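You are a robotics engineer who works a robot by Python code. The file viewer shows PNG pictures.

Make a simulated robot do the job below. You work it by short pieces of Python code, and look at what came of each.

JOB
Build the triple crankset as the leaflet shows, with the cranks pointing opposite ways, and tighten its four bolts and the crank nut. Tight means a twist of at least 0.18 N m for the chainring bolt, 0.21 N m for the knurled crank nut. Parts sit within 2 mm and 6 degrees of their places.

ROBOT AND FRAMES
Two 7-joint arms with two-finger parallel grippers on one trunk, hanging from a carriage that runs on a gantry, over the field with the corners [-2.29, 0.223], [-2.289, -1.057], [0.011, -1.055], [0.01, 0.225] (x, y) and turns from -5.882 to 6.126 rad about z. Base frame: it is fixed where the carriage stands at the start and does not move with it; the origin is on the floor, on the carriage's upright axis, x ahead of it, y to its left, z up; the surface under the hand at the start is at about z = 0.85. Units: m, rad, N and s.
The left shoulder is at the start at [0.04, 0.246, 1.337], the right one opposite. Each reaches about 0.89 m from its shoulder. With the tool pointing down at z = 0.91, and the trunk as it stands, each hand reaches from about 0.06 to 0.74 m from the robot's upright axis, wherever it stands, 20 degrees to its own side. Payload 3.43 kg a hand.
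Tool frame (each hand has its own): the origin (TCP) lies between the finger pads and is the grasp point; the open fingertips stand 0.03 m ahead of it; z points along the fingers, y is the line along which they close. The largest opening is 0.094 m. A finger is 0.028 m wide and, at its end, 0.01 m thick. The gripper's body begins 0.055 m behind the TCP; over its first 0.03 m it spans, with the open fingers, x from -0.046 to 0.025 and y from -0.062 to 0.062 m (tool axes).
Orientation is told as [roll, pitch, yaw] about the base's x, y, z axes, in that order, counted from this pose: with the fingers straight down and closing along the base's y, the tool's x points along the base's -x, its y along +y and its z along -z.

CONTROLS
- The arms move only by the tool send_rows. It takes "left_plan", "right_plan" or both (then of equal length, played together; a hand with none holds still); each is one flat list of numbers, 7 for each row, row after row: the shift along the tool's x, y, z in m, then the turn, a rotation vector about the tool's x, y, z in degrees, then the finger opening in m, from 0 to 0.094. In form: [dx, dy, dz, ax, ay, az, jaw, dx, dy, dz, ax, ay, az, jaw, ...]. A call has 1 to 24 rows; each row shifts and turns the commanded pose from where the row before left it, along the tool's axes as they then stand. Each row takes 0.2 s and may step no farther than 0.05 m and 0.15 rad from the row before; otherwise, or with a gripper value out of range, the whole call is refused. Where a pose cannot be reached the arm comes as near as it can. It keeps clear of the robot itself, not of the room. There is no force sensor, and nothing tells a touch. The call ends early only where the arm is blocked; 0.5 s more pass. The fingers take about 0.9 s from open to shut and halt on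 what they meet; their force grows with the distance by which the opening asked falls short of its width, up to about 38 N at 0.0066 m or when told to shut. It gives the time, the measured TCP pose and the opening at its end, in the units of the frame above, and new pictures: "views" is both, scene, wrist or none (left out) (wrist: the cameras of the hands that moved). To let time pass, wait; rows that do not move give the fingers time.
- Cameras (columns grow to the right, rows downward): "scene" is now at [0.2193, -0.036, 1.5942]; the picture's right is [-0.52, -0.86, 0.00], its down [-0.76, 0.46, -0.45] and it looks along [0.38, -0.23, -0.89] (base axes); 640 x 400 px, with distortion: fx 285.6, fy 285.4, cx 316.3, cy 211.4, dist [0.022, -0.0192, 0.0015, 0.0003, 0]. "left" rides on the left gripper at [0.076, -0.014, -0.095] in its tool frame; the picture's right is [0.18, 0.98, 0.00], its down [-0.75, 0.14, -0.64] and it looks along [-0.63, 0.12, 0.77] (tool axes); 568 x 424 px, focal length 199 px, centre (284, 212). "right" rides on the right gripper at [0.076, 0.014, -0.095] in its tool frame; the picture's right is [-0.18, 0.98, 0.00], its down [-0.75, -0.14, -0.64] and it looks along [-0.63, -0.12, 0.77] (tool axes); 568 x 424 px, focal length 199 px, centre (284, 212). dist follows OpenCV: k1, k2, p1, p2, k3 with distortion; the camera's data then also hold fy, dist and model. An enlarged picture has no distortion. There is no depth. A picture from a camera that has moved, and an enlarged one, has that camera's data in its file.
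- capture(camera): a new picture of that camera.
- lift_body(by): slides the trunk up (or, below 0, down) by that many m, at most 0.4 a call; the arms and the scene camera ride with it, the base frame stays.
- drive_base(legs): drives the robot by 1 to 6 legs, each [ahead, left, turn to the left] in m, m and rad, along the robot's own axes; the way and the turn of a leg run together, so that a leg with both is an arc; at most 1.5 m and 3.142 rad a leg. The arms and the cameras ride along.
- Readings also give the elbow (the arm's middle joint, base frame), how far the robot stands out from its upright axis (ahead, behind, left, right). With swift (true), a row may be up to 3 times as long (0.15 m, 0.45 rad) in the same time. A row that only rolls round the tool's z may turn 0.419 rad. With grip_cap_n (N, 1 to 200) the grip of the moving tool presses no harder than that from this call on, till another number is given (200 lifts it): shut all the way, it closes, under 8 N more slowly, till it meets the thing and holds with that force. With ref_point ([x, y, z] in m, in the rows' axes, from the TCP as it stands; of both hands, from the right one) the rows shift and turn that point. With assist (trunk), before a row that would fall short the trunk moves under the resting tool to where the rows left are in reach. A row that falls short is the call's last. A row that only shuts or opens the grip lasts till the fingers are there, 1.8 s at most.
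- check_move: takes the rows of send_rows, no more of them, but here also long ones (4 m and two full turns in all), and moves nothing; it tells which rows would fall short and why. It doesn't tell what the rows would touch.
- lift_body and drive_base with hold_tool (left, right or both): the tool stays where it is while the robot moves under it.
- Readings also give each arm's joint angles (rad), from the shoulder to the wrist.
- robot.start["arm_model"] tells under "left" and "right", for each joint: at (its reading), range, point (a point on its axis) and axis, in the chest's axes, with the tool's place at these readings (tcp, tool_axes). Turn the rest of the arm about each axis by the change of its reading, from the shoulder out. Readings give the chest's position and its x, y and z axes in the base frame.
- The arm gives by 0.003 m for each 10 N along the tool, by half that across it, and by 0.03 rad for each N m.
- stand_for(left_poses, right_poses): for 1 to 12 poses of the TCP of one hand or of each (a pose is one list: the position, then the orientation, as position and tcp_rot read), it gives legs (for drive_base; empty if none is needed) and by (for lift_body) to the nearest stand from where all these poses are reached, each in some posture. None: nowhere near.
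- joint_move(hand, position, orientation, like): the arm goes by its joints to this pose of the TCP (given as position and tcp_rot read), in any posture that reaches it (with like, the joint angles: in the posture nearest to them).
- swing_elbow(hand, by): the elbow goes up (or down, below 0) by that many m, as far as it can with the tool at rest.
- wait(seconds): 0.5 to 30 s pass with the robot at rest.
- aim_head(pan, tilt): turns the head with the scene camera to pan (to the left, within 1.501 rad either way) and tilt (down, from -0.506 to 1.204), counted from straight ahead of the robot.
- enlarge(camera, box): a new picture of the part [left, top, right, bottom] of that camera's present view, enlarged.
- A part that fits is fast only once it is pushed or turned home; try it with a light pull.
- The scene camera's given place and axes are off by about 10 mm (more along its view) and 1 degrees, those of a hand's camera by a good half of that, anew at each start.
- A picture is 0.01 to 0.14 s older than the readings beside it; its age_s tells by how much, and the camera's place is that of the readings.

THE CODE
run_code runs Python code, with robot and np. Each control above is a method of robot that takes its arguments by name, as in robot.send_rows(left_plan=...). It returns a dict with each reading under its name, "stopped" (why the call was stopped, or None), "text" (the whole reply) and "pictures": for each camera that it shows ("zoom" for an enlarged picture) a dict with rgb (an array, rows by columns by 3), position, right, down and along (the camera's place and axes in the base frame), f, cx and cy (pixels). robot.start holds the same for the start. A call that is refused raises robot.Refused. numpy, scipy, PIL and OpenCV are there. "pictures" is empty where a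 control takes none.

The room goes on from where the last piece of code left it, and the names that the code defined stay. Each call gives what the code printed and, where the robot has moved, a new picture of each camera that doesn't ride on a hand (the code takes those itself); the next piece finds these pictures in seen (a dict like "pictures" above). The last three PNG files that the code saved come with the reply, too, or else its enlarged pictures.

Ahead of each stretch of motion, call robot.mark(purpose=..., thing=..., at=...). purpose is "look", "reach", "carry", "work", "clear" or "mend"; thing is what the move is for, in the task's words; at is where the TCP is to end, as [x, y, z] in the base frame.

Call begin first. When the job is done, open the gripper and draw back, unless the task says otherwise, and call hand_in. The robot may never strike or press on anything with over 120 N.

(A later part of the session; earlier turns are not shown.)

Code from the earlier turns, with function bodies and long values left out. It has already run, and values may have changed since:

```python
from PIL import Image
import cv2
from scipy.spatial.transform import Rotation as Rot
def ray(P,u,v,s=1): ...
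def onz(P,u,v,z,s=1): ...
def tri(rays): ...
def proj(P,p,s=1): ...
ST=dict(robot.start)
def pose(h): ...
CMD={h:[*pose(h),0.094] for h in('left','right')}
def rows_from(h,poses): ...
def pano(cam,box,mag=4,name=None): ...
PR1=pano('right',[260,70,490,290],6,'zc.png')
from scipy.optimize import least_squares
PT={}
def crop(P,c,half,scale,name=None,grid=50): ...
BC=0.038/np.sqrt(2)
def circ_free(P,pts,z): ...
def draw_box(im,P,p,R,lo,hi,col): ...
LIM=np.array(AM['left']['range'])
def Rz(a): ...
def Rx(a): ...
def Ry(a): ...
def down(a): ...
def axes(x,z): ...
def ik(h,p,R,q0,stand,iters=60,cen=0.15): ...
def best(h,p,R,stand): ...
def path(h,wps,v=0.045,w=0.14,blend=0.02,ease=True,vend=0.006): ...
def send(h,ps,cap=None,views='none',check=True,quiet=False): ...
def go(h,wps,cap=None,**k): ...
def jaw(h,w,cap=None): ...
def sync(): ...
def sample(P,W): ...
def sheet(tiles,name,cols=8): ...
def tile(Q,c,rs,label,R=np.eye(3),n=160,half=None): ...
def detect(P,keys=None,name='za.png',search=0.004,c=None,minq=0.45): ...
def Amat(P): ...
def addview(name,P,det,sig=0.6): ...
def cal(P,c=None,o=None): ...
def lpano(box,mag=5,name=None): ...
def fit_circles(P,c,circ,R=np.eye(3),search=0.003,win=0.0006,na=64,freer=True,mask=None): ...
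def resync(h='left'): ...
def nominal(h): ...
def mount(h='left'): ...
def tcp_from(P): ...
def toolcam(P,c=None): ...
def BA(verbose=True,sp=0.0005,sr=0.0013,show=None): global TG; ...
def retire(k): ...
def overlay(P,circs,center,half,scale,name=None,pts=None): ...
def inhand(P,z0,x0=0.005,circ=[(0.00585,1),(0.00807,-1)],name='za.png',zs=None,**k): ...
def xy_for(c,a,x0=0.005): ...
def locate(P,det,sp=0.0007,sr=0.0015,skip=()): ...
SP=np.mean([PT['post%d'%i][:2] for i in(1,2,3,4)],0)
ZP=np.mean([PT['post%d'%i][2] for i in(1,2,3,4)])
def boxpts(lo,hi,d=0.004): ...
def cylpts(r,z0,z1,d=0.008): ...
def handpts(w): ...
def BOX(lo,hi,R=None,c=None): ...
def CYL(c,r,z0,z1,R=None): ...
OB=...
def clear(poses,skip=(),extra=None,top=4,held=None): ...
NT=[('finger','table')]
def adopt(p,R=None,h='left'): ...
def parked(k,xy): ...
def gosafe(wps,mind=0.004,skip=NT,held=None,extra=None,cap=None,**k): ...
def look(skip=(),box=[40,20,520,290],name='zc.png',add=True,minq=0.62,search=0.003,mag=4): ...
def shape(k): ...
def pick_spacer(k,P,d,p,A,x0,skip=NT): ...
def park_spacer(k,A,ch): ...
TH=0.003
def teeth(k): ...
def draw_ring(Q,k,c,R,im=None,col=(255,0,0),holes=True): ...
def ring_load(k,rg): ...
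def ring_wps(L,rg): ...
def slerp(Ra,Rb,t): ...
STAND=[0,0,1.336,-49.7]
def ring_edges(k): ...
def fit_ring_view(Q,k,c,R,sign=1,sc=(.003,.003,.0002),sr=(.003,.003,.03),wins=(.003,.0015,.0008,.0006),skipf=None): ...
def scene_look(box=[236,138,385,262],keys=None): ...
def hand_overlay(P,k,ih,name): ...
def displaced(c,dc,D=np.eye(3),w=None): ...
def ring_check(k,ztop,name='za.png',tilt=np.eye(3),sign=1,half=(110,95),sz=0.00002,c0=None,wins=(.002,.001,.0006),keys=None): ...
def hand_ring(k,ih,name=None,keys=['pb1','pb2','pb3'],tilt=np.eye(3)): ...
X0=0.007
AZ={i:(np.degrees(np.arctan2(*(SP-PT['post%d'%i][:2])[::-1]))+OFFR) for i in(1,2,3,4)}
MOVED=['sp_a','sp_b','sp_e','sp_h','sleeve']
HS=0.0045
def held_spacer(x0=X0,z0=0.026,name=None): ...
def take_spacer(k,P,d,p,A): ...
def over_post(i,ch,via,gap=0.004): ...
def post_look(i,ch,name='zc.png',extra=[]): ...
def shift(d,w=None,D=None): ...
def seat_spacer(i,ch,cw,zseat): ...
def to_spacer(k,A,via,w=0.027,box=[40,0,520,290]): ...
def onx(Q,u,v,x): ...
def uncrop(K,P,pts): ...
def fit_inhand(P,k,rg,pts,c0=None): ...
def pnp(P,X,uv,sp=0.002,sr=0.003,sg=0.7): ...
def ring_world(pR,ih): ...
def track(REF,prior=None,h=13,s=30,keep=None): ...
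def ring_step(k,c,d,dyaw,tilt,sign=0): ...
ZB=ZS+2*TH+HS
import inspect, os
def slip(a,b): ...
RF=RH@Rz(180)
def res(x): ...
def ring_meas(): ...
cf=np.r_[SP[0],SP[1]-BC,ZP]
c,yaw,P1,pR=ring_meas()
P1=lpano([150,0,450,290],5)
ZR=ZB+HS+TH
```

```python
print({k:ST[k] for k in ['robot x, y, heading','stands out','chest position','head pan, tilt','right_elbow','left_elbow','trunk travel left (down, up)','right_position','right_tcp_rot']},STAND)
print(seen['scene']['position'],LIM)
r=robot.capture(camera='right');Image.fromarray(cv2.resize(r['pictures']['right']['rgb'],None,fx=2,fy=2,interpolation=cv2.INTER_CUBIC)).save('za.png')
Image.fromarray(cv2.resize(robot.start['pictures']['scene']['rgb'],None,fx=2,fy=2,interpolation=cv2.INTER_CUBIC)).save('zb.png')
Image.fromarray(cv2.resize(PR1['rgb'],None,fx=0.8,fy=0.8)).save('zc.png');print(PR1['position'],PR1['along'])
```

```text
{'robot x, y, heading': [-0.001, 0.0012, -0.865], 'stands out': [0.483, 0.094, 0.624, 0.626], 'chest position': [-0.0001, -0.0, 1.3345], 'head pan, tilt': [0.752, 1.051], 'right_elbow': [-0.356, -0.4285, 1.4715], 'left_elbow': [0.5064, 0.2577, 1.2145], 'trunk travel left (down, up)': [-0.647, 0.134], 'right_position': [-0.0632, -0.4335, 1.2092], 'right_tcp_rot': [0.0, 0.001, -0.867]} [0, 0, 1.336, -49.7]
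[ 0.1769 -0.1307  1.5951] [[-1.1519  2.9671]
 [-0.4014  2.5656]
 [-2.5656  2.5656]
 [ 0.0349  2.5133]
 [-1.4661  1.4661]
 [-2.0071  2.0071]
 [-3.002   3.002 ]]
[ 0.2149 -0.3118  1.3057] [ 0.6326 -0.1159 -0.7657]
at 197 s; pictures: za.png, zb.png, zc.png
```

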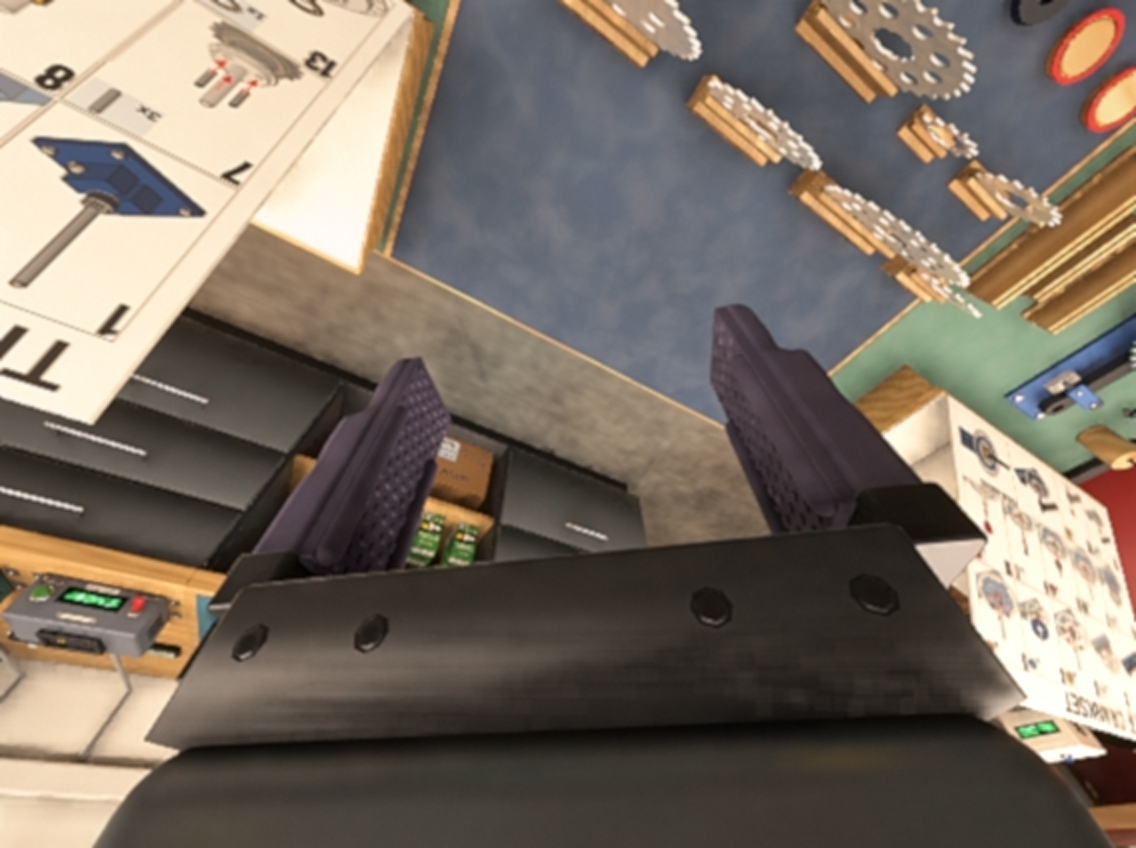

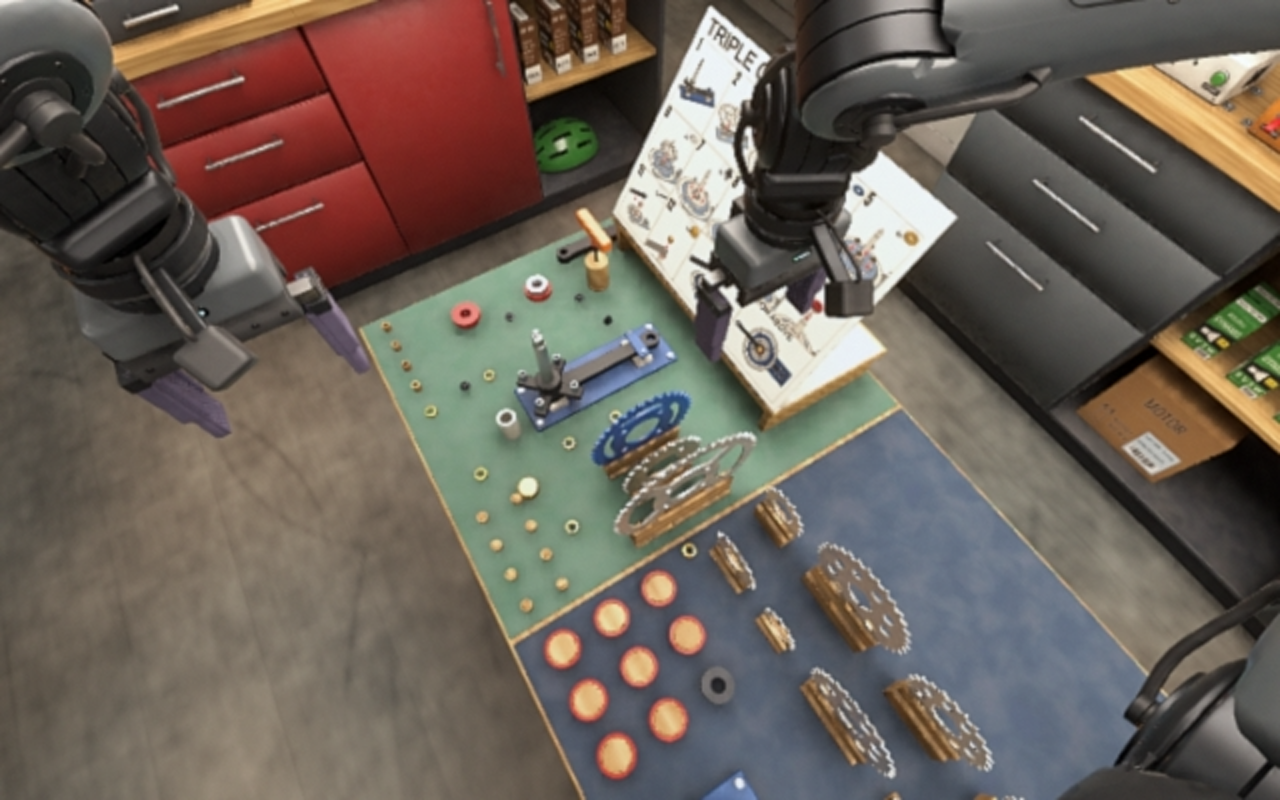

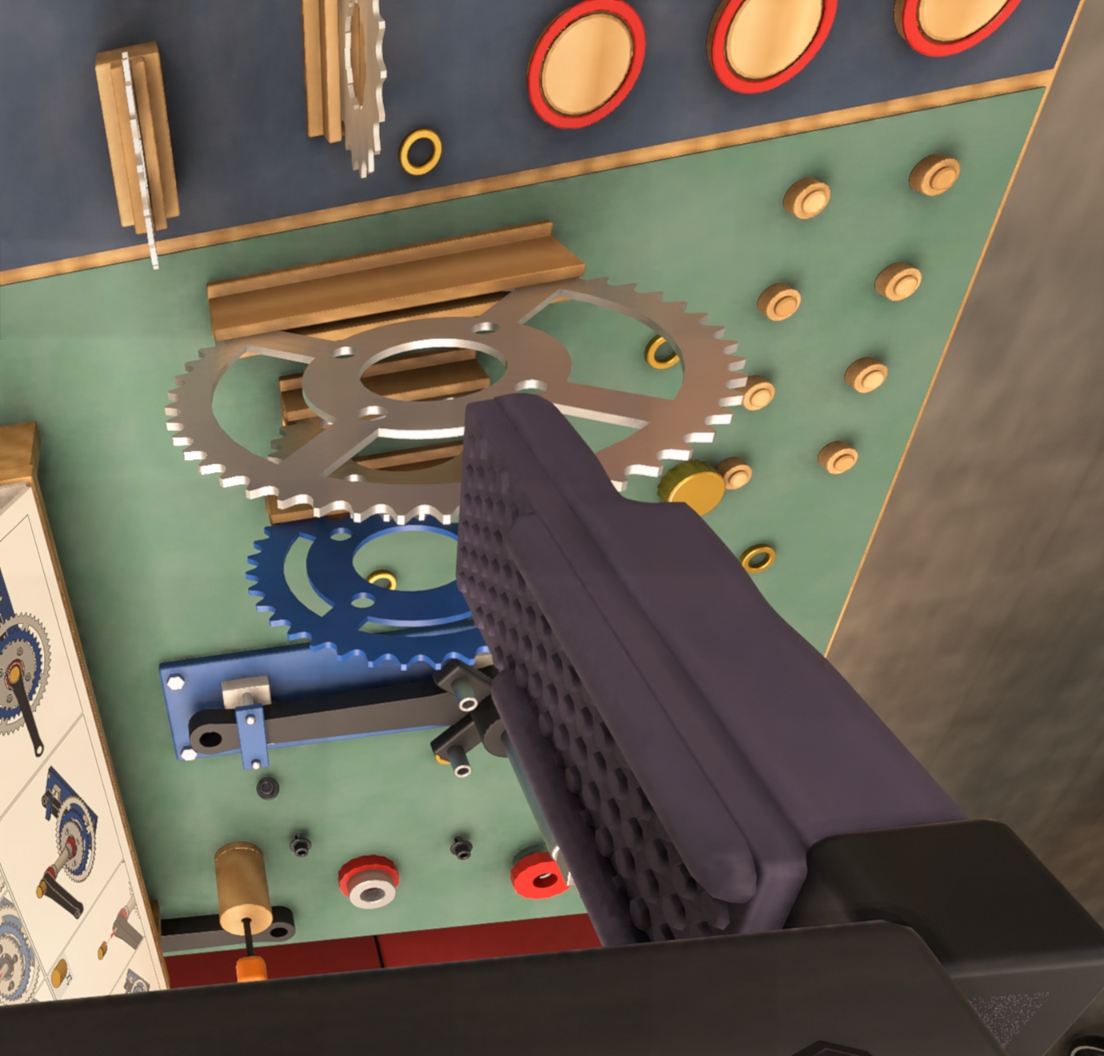

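```python
r=robot.capture(camera='right');Pr=dict(r['pictures']['right'])
print('second easel corners',onz(Pr,206,5,0.926),onz(Pr,48.5,211,1.187))
Rq=Rz(-100)@RF   # tool pointing toward the robot's axis
print(Rq[:,2])
for z in (1.2,1.15,1.1,1.05,1.0,0.95):
    t=robot.check_move(left_plan=rows_from('left',[(np.array([0.35,0.12,z]),Rz(-60)@RF,0.006),(np.array([0.15,0.05,z]),Rz(-70)@RF,0.006),(np.array([0.0,0.0,z]),Rz(-70)@RF,0.006)]))['text'];print(z,t)
```

```text
second easel corners [-0.2115 -0.3808  0.926 ] [-0.211  -0.5422  1.187 ]
[-0.9848  0.1736  0.    ]
1.2 left hand would fall short: row 2, 3 (row 2: joint 4 at its end (1 is at the shoulder); short by 0.137 m and 0.105 rad; no clear posture reaches the last pose from here; with assist the robot looks for a place from which the rows are in reach)
1.15 left hand would fall short: row 2, 3 (row 2: joint 4 at its end (1 is at the shoulder); short by 0.1 m and 0.087 rad; the last pose is in reach with the trunk moved by 0.1 m; with assist the robot looks for a place from which the rows are in reach)
1.1 left hand would fall short: row 2, 3 (row 2: joint 4 at its end (1 is at the shoulder); short by 0.035 m and 0.035 rad; the last pose is in reach with the trunk moved by 0.05 m; with assist the robot looks for a place from which the rows are in reach)
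1.05 every row is in reach
1.0 every row is in reach
0.95 every row is in reach
at 197 s; pictures: scene
```

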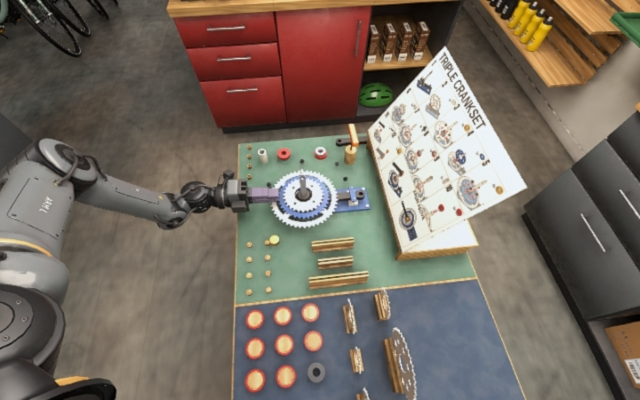

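```python
A=AZ[1];Rt=down(A);p0,Rc,_=CMD['left'];tg=xy_for(PT['bolt1'],A,X0)
print(np.degrees(np.linalg.norm(Rot.from_matrix(Rc.T@Rt).as_rotvec())))
robot.mark(purpose='reach',thing='chainring bolt',at=[*tg.tolist(),0.892])
gosafe([(p0+[0.003,0.015,0.018],Rc,0.008),([0.655,-0.035,0.965],slerp(Rc,Rt,0.35),0.014),([0.69,-0.043,0.965],slerp(Rc,Rt,0.8),0.02),([*tg,0.945],Rt,0.022),([*tg,0.912],Rt,0.022)],blend=0.02,skip=NT+[('finger','blueseat'),('finger','smallseat')])
P,d,p,R=look(box=[40,0,520,290],skip=MOVED,add=False,minq=0.7)
G=lpano([255,125,315,185],6);G['off']=P['off'];Gb=cal(G);crop(Gb,proj(Gb,PT['bolt1']-[0,0,.006]),110,4,'zb.png');print(shape('bolt1'))
```

```text
131.89568679781715
  clearance mm: finger/bigseat 14.2@0, finger/bolt1 14.3@41, body/table 33.9@0, cam/spindle 36.9@41
left t 202.1 pos [ 0.7078 -0.0522  0.9106] rpy deg [-0.2  0.3 66.3] w 0.0214 | err mm [ 1.4 -1.2 -1.4] deg [-0.38 -0.02  0.23] q [1.569, 1.0, -2.138, 1.264, -1.018, 0.166, -2.375] stop None
cupB [ 1.2 -1.5] [8.63] q1.00 | t1 [ 1.  -1.9] [3.24 6.06] q0.86 | t2 [ 1.1 -2.2] [3.27 6.03] q0.91 | t3 [ 1.2 -2.3] [3.3  5.98] q0.90 | sleeve [-1.  -2.5] [ 8.61 12.93] q0.93 | 
  true tcp [ 0.7068 -0.0517  0.9116] - cmd mm [ 0.39 -0.7  -0.42] deg [-0.4  -0.05  0.35] n 4
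None
at 202 s; pictures: scene, zc.png, za.png, zb.png
```

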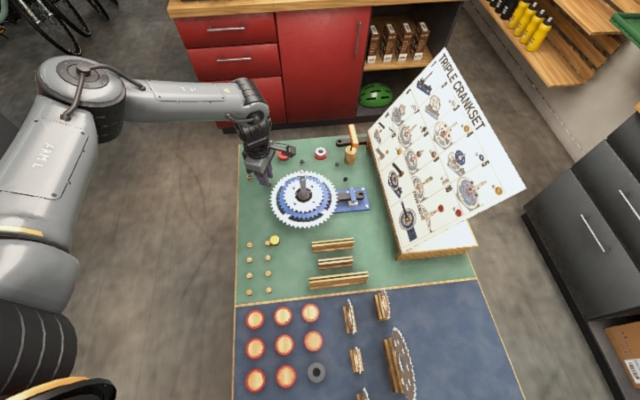

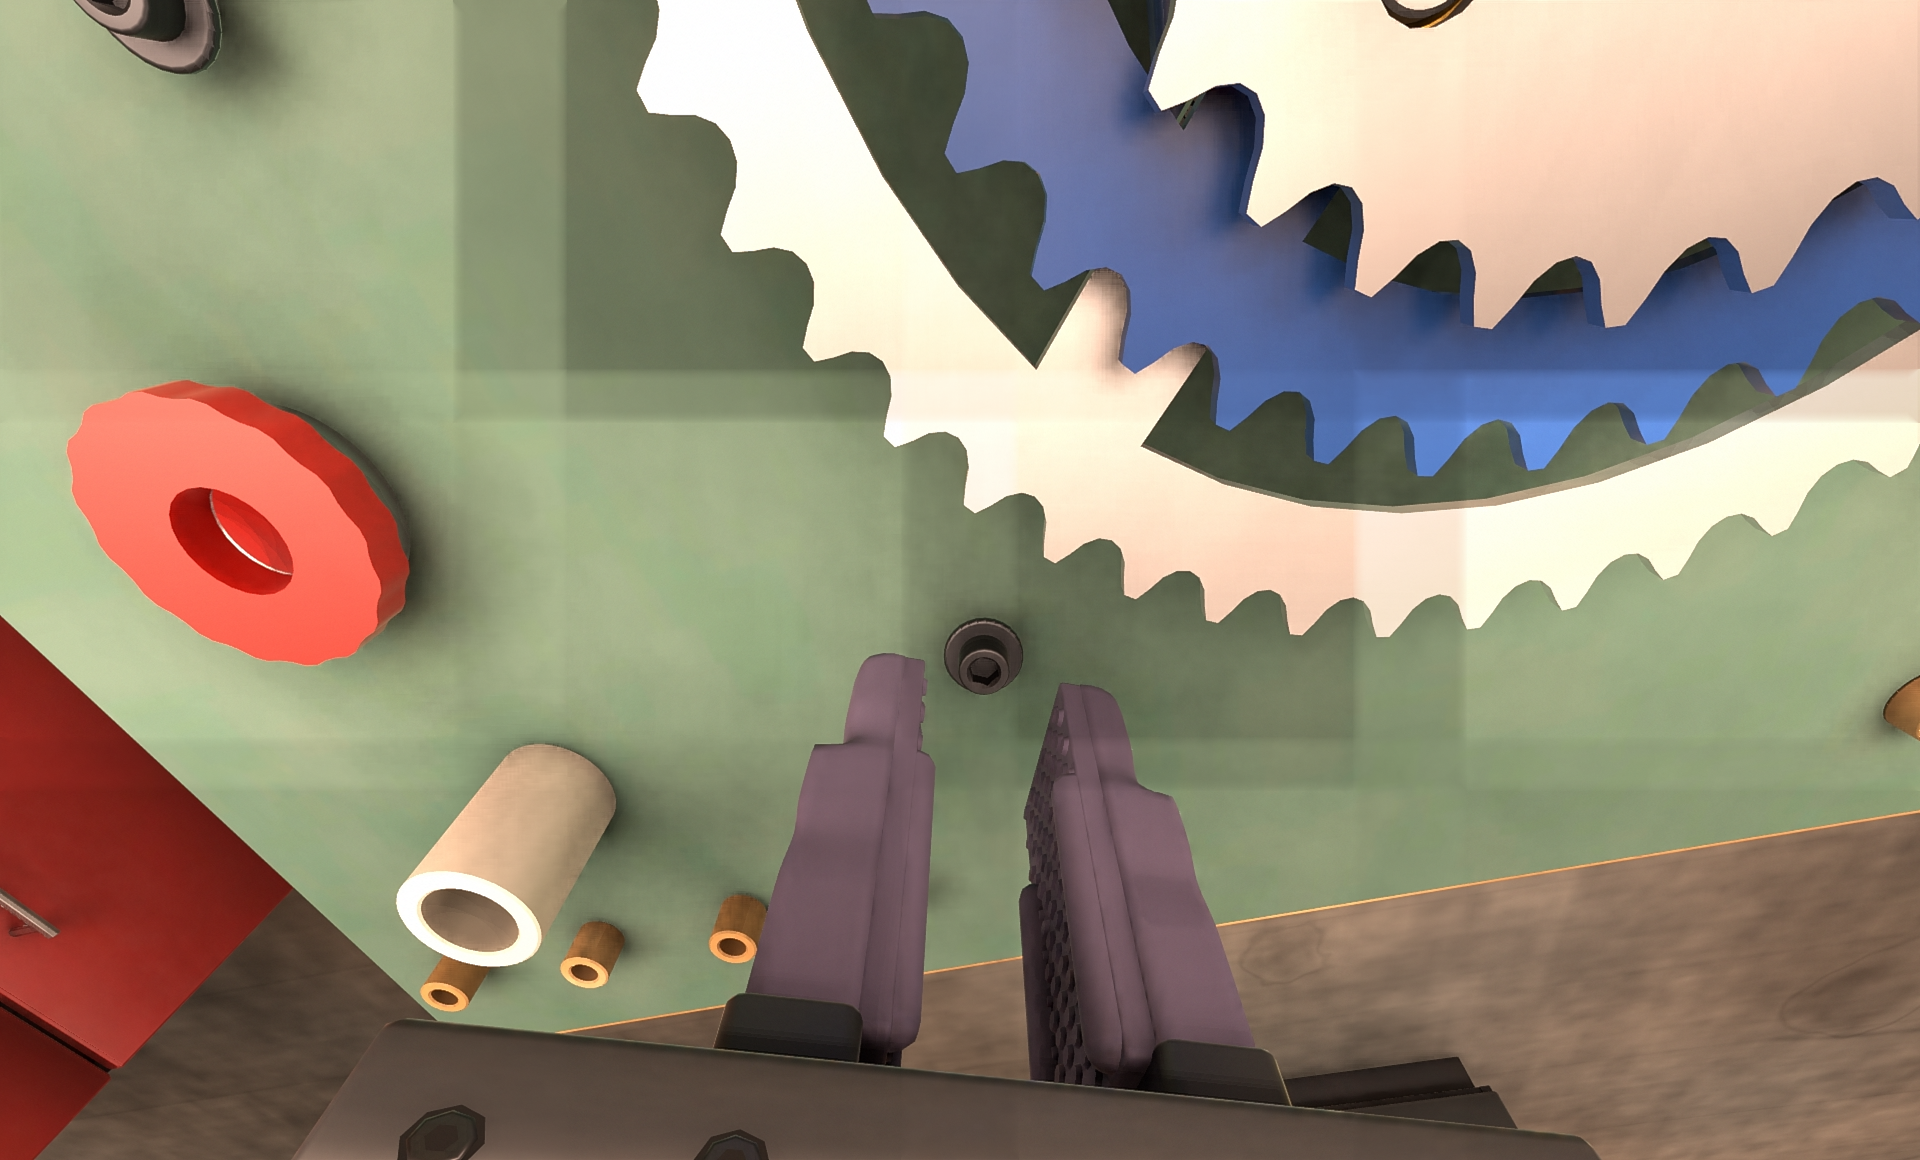

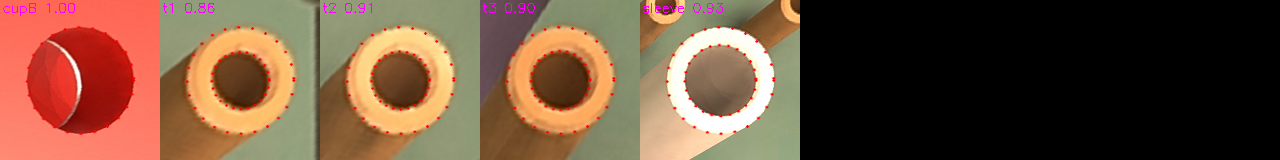

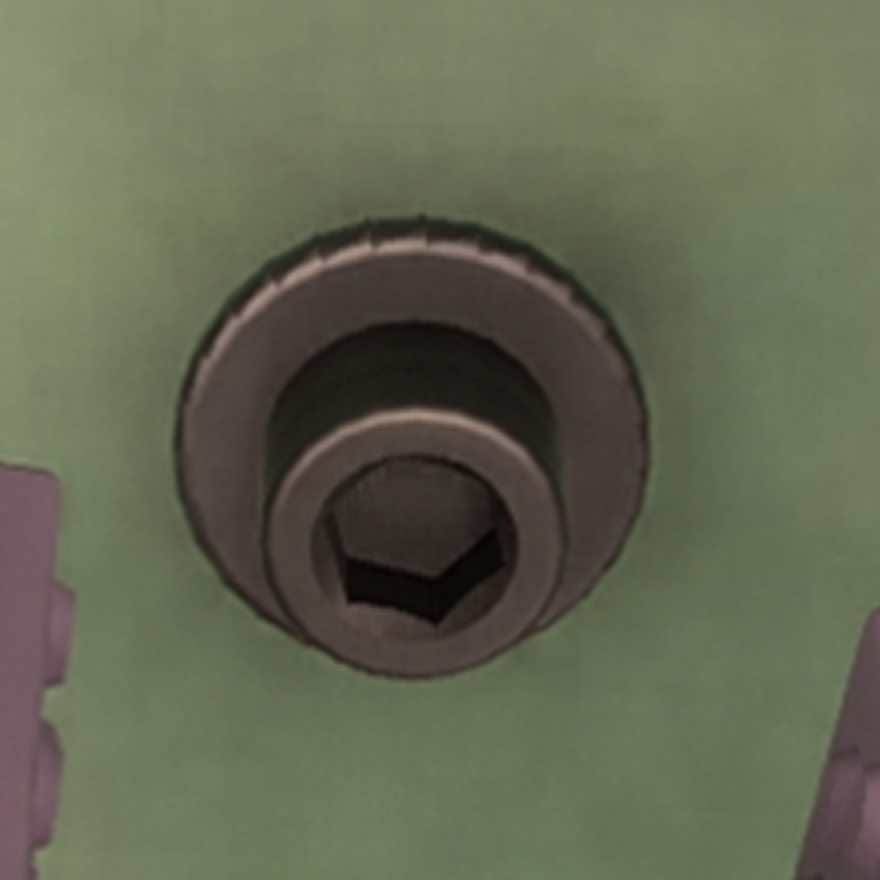

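```python
BD=np.array([.0049,.0034,.005,.0060,.0079,.0076,.0079,.0063])  # head r, socket r, base r, base depth, flange r low, depth, flange r top, depth
def bolt_model(az,D=None):
    D=BD if D is None else D;X=[];N=[]
    def arc(r_,z,a0,a1,n):
        for a in az+np.radians(np.linspace(a0,a1,n)):
            u=np.array([np.cos(a),np.sin(a),0]);X.append(r_*u+[0,0,-z]);N.append(u)
    arc(D[0],.0003,-70,70,18);arc(D[0]+.0001,.0003,110,250,18);arc(D[1],0,-100,100,22);arc(D[2],D[3],-65,65,20);arc(D[4],D[5],-80,80,24);arc(D[6],D[7],95,135,8);arc(D[6],D[7],-135,-95,8)
    return np.array(X),np.array(N)
def fit_bolt(Q,c,R,sc=(.002,.002,.001),sr=0.1,wins=(.0008,.0004,.00025),name=None,freeD=False,search=0.0,thr=3):
    """c: centre of the head's top; R: z up along the bolt"""
    c=np.array(c,float);v=R.T@(Q['position']-c);az=np.arctan2(v[1],v[0]);X,N=bolt_model(az);pix=np.linalg.norm(v)/Q['f'];d=max(pix*.9,.0001);D=BD.copy()
    if search:
        g=np.arange(-search,search+1e-9,.00015);U,V=np.meshgrid(g,g);C=c+U.reshape(-1,1)*R[:,0]+V.reshape(-1,1)*R[:,1]
        W=C[:,None]+X@R.T;Nw=N@R.T;sc_=np.sqrt(np.linalg.norm(sample(Q,W+.0002*Nw)-sample(Q,W-.0002*Nw),axis=-1)).mean(1);c=C[sc_.argmax()]
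    x=np.zeros(5+8*freeD)
    def un(x): return c+x[:3],R@cv2.Rodrigues(np.r_[x[3:5],0.])[0],(bolt_model(az,BD+x[5:])[0] if freeD else X)
    for win in wins:
        cc,Rr,Xm=un(x);W=cc+Xm@Rr.T;Nw=N@Rr.T;t=np.linspace(-win,win,31);S=W[:,None]+t[None,:,None]*Nw[:,None]
        v=np.linalg.norm(sample(Q,S+d*Nw[:,None])-sample(Q,S-d*Nw[:,None]),axis=-1)/1.73
        kk=v.argmax(1);n=np.arange(len(X));ok=(kk>0)&(kk<30)&(v[n,kk]>thr);kk=np.clip(kk,1,29)
        uv=proj(Q,W+t[kk][:,None]*Nw)[ok];Tw=np.cross(Rr[:,2],Nw);tg=(proj(Q,W+1e-4*Tw)-proj(Q,W))[ok];nn=np.stack([-tg[:,1],tg[:,0]],1);nn/=np.linalg.norm(nn,axis=1)[:,None]
        def res(x):
            cc,Rr,Xm=un(x);return np.r_[((proj(Q,cc+Xm[ok]@Rr.T)-uv)*nn).sum(1)/max(.4,win/pix/6),x/np.r_[sc,sr,sr,[.001]*8*freeD]*2]
        s=least_squares(res,x,loss='cauchy',x_scale=.001);x=s.x
    cc,Rr,Xm=un(x);e=s.fun[:ok.sum()]
    print('  bolt top',cc,'tilt deg',np.degrees(Rr[:2,2]).round(1),'inliers %d/%d'%((np.abs(e)<1.5).sum(),len(X)),((BD+x[5:])*1000).round(2) if freeD else '')
    if name:
        K=crop(Q,proj(Q,cc-.004*Rr[:,2]),int(.0125/pix),int(round(800/(.025/pix))));im=K['rgb']
        for a in (proj(K,cc+Xm@Rr.T)*16).round().astype(int): cv2.circle(im,tuple(a),22,(0,255,255),-1,cv2.LINE_AA,4)
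        Image.fromarray(np.clip(255*(im/255.)**0.7,0,255).astype(np.uint8)).save(name)
    return (cc,Rr,BD+x[5:]) if freeD else (cc,Rr)
cb,Rb,D=fit_bolt(Gb,PT['bolt1'],np.eye(3),sc=(.003,.003,1e-6),sr=1e-5,search=0.003,freeD=True,wins=(.0005,.0003,.0002),name='zb.png')
BD=D
cb,Rb=fit_bolt(Gb,cb,np.eye(3),sc=(.003,.003,.003),sr=.1)
S,Qs=scene_look(box=[236,138,385,262])
for k in('bolt1','bolt2','bolt3'):
    c_,R_=fit_bolt(Qs,PT[k],np.eye(3),sc=(.003,.003,1e-6),sr=1e-5,search=0.003,wins=(.001,.0006));PT[k+'_s']=c_
print(tri([ray(Gb,*proj(Gb,cb)),ray(Qs,*proj(Qs,PT['bolt1_s']))]))
for k in('bolt2','bolt3'): PT[k]=PT.pop(k+'_s')
PT.pop('bolt1_s');os.remove('za.png') if os.path.exists('za.png') else None
```

```text
bolt top [ 0.7047 -0.0569  0.8672] tilt deg [-0.  0.] inliers 111/118 [4.68 3.29 4.89 6.06 7.72 7.45 7.8  6.64]
  bolt top [ 0.7047 -0.0569  0.8672] tilt deg [-0.2 -0. ] inliers 107/118 
  scene off [ 0.1  0.4  0.1 -0.3  0.1  0.1]
  marks {'pb4': 0.1, 'spin': 0.1, 't4': 0.1, 'keyh': 0.1, 'crhole': 0.2, 'cupA': 0.2}
  bolt top [ 0.7047 -0.057   0.8672] tilt deg [-0.  0.] inliers 61/118 
  bolt top [ 0.7851 -0.168   0.8672] tilt deg [-0. -0.] inliers 104/118 
  bolt top [ 0.7618 -0.2805  0.8672] tilt deg [-0.  0.] inliers 85/118 
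(array([ 0.7046, -0.057 ,  0.8673]), [0.0, 0.0])
at 202 s; pictures: zb.png
```

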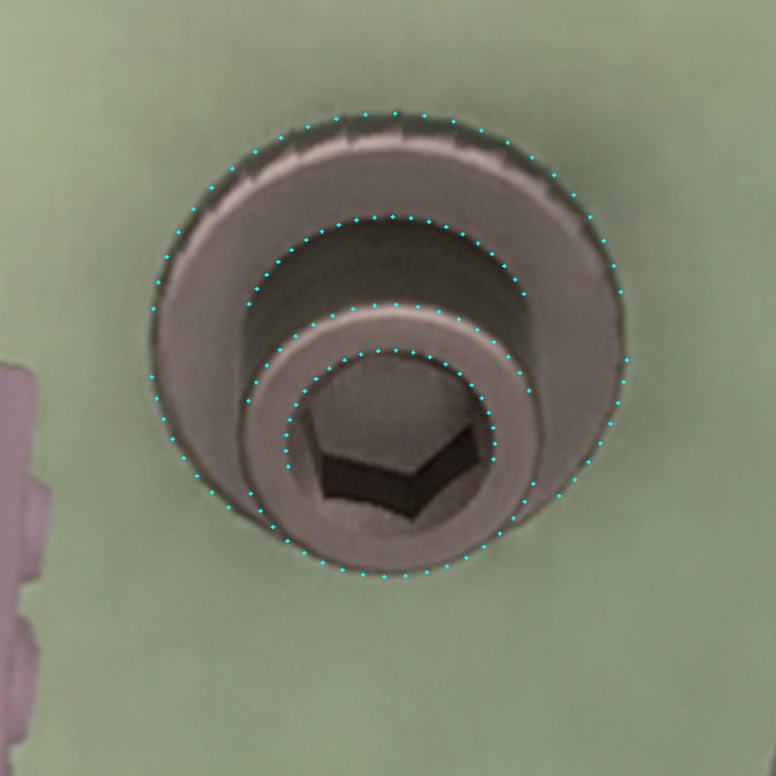

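```python
PT['bolt1']=cb;adopt(p);ZBG=0.8925
gosafe([([*xy_for(cb,A,X0),ZBG],down(A),0.022)],vend=0.004,skip=NT+['bolt1'],mind=0.002)
def bolt_in_tool(c0=(X0,0,0.0255),R0=None,name='zb.png',search=0.0025,sz=.001,sr=.1):
    G=lpano([232,130,326,200],6);Q=toolcam(G)
    return fit_bolt(Q,c0,Rx(180) if R0 is None else R0,sc=(.003,.003,sz),sr=sr,search=search,name=name)
cb_t,Rb_t=bolt_in_tool(sz=.003)
```

```text
clearance mm: finger/bigseat 20.5@0, cam/spindle 35.7@1, cam/thread 39.9@0, finger/blueseat 44.4@0
left t 203.0 pos [ 0.7074 -0.0497  0.8937] rpy deg [-0.2  0.3 66.3] w 0.0214 | err mm [-0.1  0.8  1.2] deg [-0.38 -0.02  0.23] q [1.525, 0.983, -2.14, 1.232, -0.979, 0.169, -2.377] stop None
  bolt top [ 0.0067 -0.0008  0.0273] tilt deg [ 0.2 -0.2] inliers 96/118
at 203 s; pictures: scene, zb.png
```

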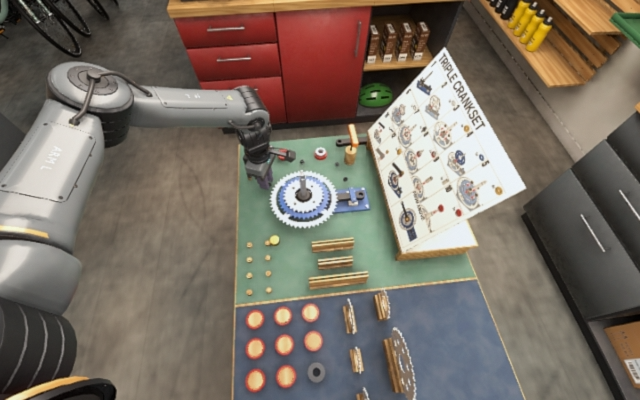

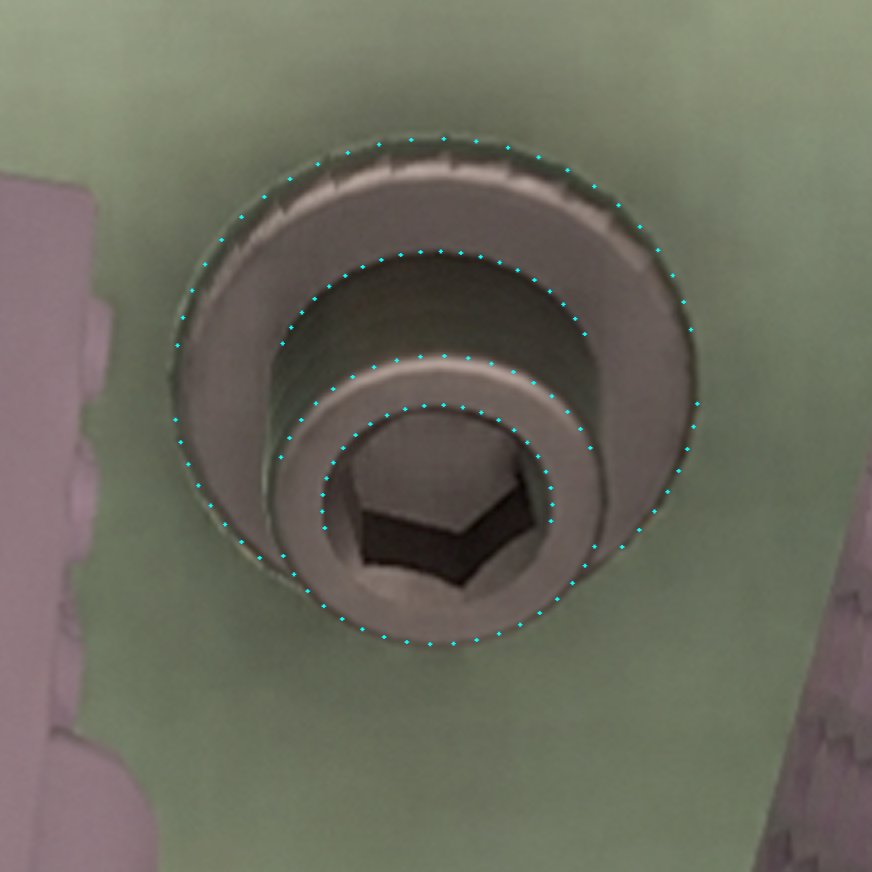

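```python
Rc=CMD['left'][1];z0=pose('left')[0][2]
send('left',[shift(Rc@[0,-.0006,.0014]),shift(Rc@[0,-.0006,.0022])])
cb_t,Rb_t=bolt_in_tool(sz=.003);print(z0-pose('left')[0][2])
assert 0.0241<cb_t[2]<0.0265
jaw('left',0.0,cap=13)
cb_t,Rb_t=bolt_in_tool(c0=cb_t,sz=.0005,search=0.0015)
```

```text
left t 203.7 pos [ 0.7094 -0.051   0.8903] rpy deg [-0.2  0.3 66.3] w 0.0214 | err mm [ 1.4 -0.2  0. ] deg [-0.38 -0.02  0.23] q [1.518, 0.974, -2.14, 1.218, -0.974, 0.175, -2.379] stop None
  bolt top [0.0058 0.0009 0.0249] tilt deg [ 0.2 -0.2] inliers 97/118 
0.0034000000000000696
left t 205.1 pos [ 0.7095 -0.0509  0.8902] rpy deg [-0.2  0.3 66.3] w 0.0092 | err mm [ 1.5 -0.1 -0.1] deg [-0.38 -0.02  0.23] q [1.518, 0.974, -2.14, 1.218, -0.974, 0.175, -2.379] stop None
  bolt top [ 0.0055 -0.      0.0255] tilt deg [-0.2 -1.2] inliers 69/118
at 205 s; pictures: scene, zb.png
```

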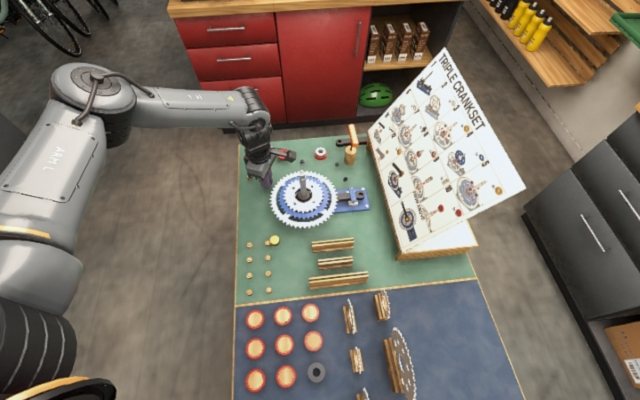

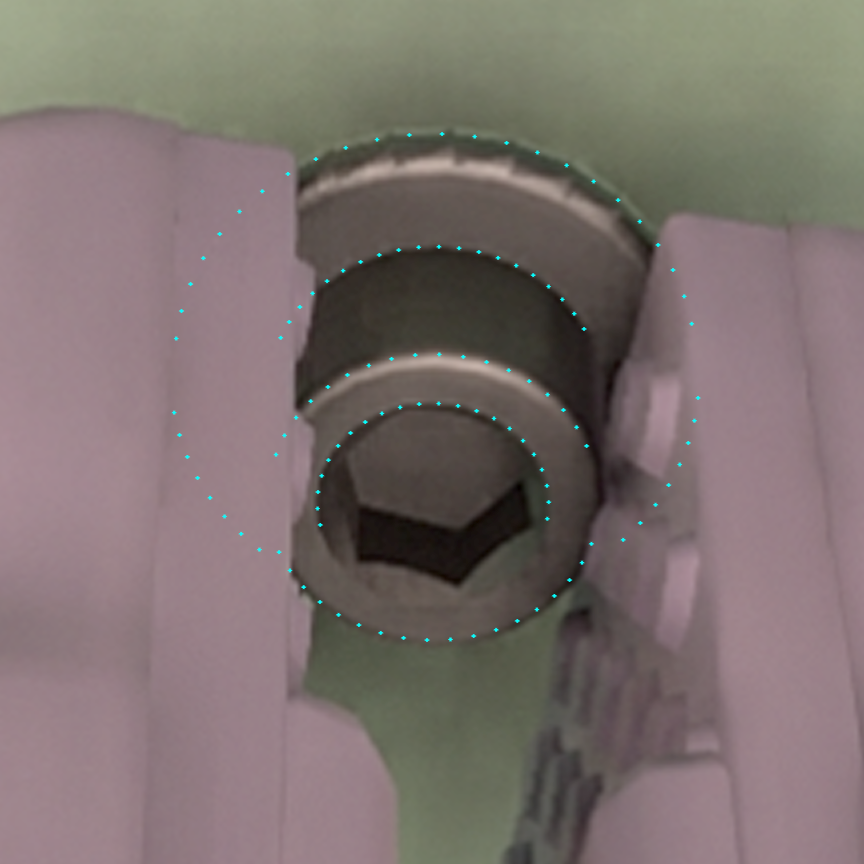

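```python
LB=0.016;FREE=[1,2,3,4]
def tip_of(cb,Rb): return cb-LB*Rb[:,2]
def bolt_over(i,cb,Rb,via,gap=0.004,R=None,off=(0,0,0)):
    R=down(AZ[i]) if R is None else R;t=np.r_[PT['post%d'%i][:2],ZP+gap]-R@tip_of(cb,Rb)+off
    robot.mark(purpose='carry',thing='chainring bolt',at=t.tolist())
    load=np.array([tip_of(cb,Rb)]+[cb-.007*Rb[:,2]+.008*Rb@[np.cos(a),np.sin(a),0] for a in np.arange(8)*np.pi/4])
    gosafe(via+[(t+[0,0,0.022],R,0),(t,R,0)],held=.0095,extra=load,blend=0.015,vend=0.004,skip=NT+[('load','table'),('load','smallseat'),('load','post%d'%i),('load','spacer%d'%i)])
def bolt_look(i,cb,Rb,name=None,extra=[]):
    P=lpano([130,0,430,215],5,name)
    d=detect(P,keys=['post%d'%j for j in FREE if j!=i]+extra,name='za.png',search=0.003,minq=0.45)
    p,R=locate(P,d,sp=0.0012,sr=0.002)
    tw=p+R@tip_of(cb,Rb);post=PT['post%d'%i];print('  tip - post mm',((tw-post)*1000).round(2),'bolt tilt',np.degrees((R@Rb[:,2])[:2]).round(1))
    overlay(cal(P),[(post,.00353,(255,0,0)),(post,.00458,(255,0,0)),(tw,.003,(0,255,255)),(p+R@cb,BD[1],(0,255,255))],post+[0,0,.004],110,3.5,'zb.png')
    return P,p,R,tw
OB.pop('bolt1');p0=CMD['left'][0]
bolt_over(1,cb_t,Rb_t,[(np.r_[p0[:2],0.935],down(A),0),([0.69,-0.075,0.975],down(A),0)])
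cb_t,Rb_t=bolt_in_tool(c0=cb_t,sz=.0003,search=0.001,name=None)
P,p,R,tw=bolt_look(1,cb_t,Rb_t,'zc.png')
```

```text
clearance mm: body/spindle 6.7@15, body/thread 11.0@14, load/blueseat 11.0@15, finger/smallseat 15.0@15
left t 207.2 pos [ 0.6541 -0.1279  0.9543] rpy deg [-0.2  0.3 66.5] w 0.0092 | err mm [ 1.1  0.4 -0.2] deg [-0.38 -0.02  0.35] q [1.625, 0.916, -2.044, 1.405, -1.145, 0.103, -2.182] stop None
  bolt top [ 0.0062 -0.0002  0.0242] tilt deg [ 0.4 -0.9] inliers 77/118 
post2 [ 1.2 -2.1] [3.27 4.64] q0.51 | post3 [ 1.2 -1.1] [3.57 4.51] q1.00 | post4 [ 0.6 -1.1] [3.57 4.52] q1.00 | 
  true tcp [ 0.6536 -0.1274  0.9554] - cmd mm [0.6  0.87 0.91] deg [-0.38  0.13  0.29] n 3
  tip - post mm [ 0.54 -0.02  6.26] bolt tilt [ 0.8 -0.4]
at 207 s; pictures: scene, zc.png, za.png, zb.png
```

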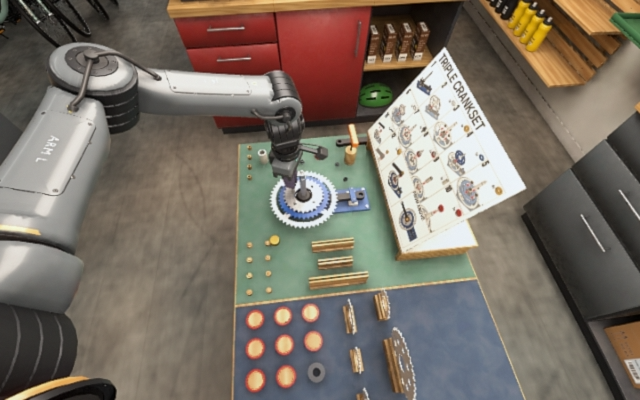

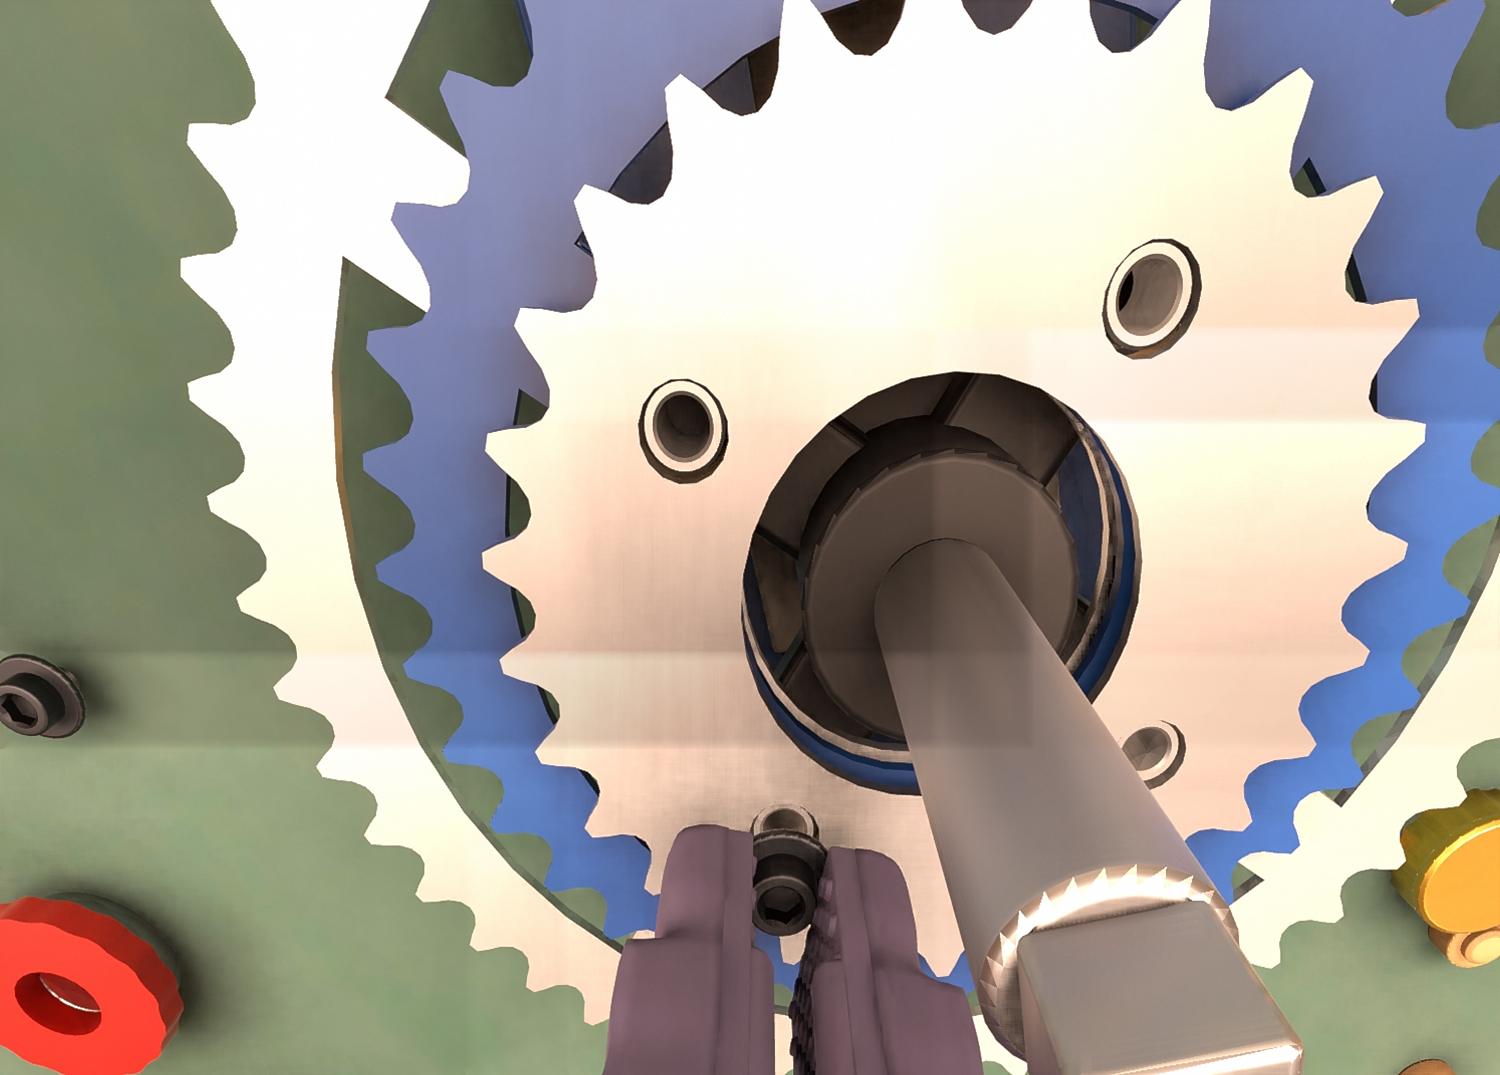

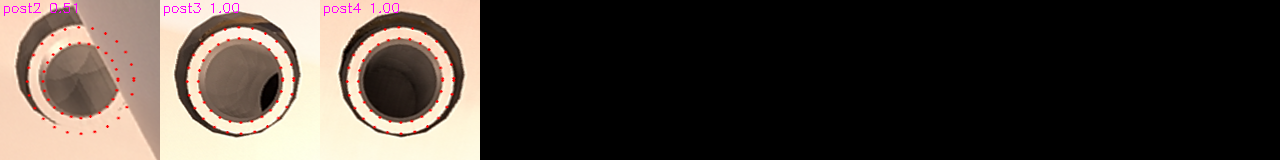

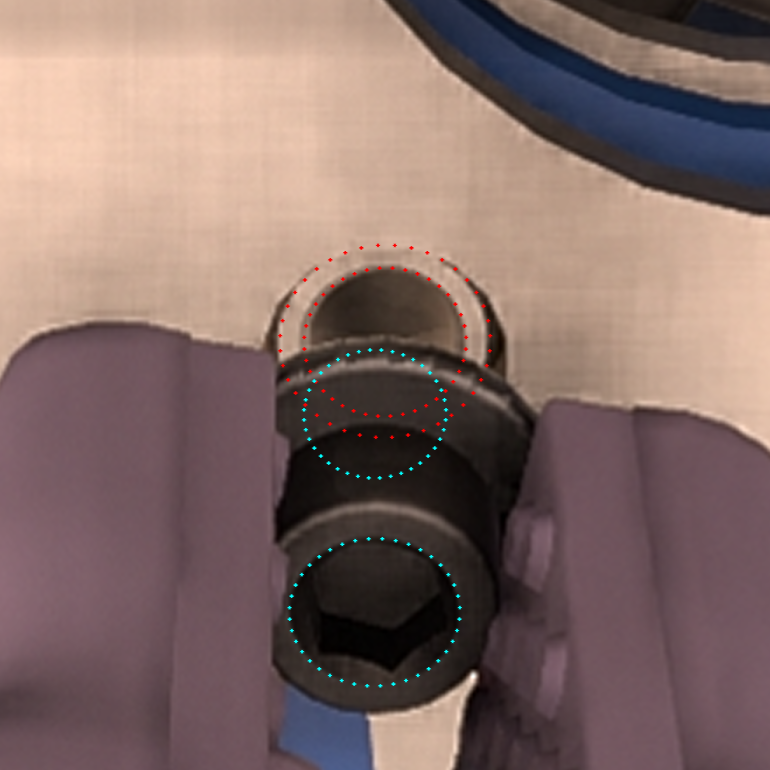

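```python
CO=toolcam(P)['position']
def at_depth(c,z): return CO+(c-CO)*(z-CO[2])/(c[2]-CO[2])
cb_t=at_depth(cb_t,0.0249);tw=p+R@tip_of(cb_t,Rb_t);e=PT['post1']-tw;print(e*1000)
send('left',[shift([*e[:2],-.002]),shift([*e[:2],-.0035]),shift([*e[:2],e[2]+0.0015])])
P,p,R,tw=bolt_look(1,cb_t,Rb_t)
S=pano('scene',[270,150,320,210],6);crop(S,(130,200),(90,110),4,'zc.png')
```

```text
[-0.6261 -0.4041 -5.5495]
left t 208.0 pos [ 0.653  -0.1291  0.9514] rpy deg [-0.2  0.3 66.3] w 0.0092 | err mm [ 0.6 -0.4  0.9] deg [-0.38 -0.02  0.23] q [1.618, 0.915, -2.044, 1.405, -1.14, 0.099, -2.178] stop None
post2 [ 2.1 -1.5] [3.32 4.73] q0.60 | post3 [ 2.  -1.1] [3.6  4.55] q1.00 | post4 [ 2.  -1.1] [3.61 4.56] q1.00 | 
  true tcp [ 0.6522 -0.1281  0.9521] - cmd mm [-0.17  0.59  1.61] deg [-0.31  0.04  0.24] n 3
  tip - post mm [-0.72 -0.23  2.19] bolt tilt [ 0.7 -0.4]
at 208 s; pictures: scene, za.png, zb.png, zc.png
```

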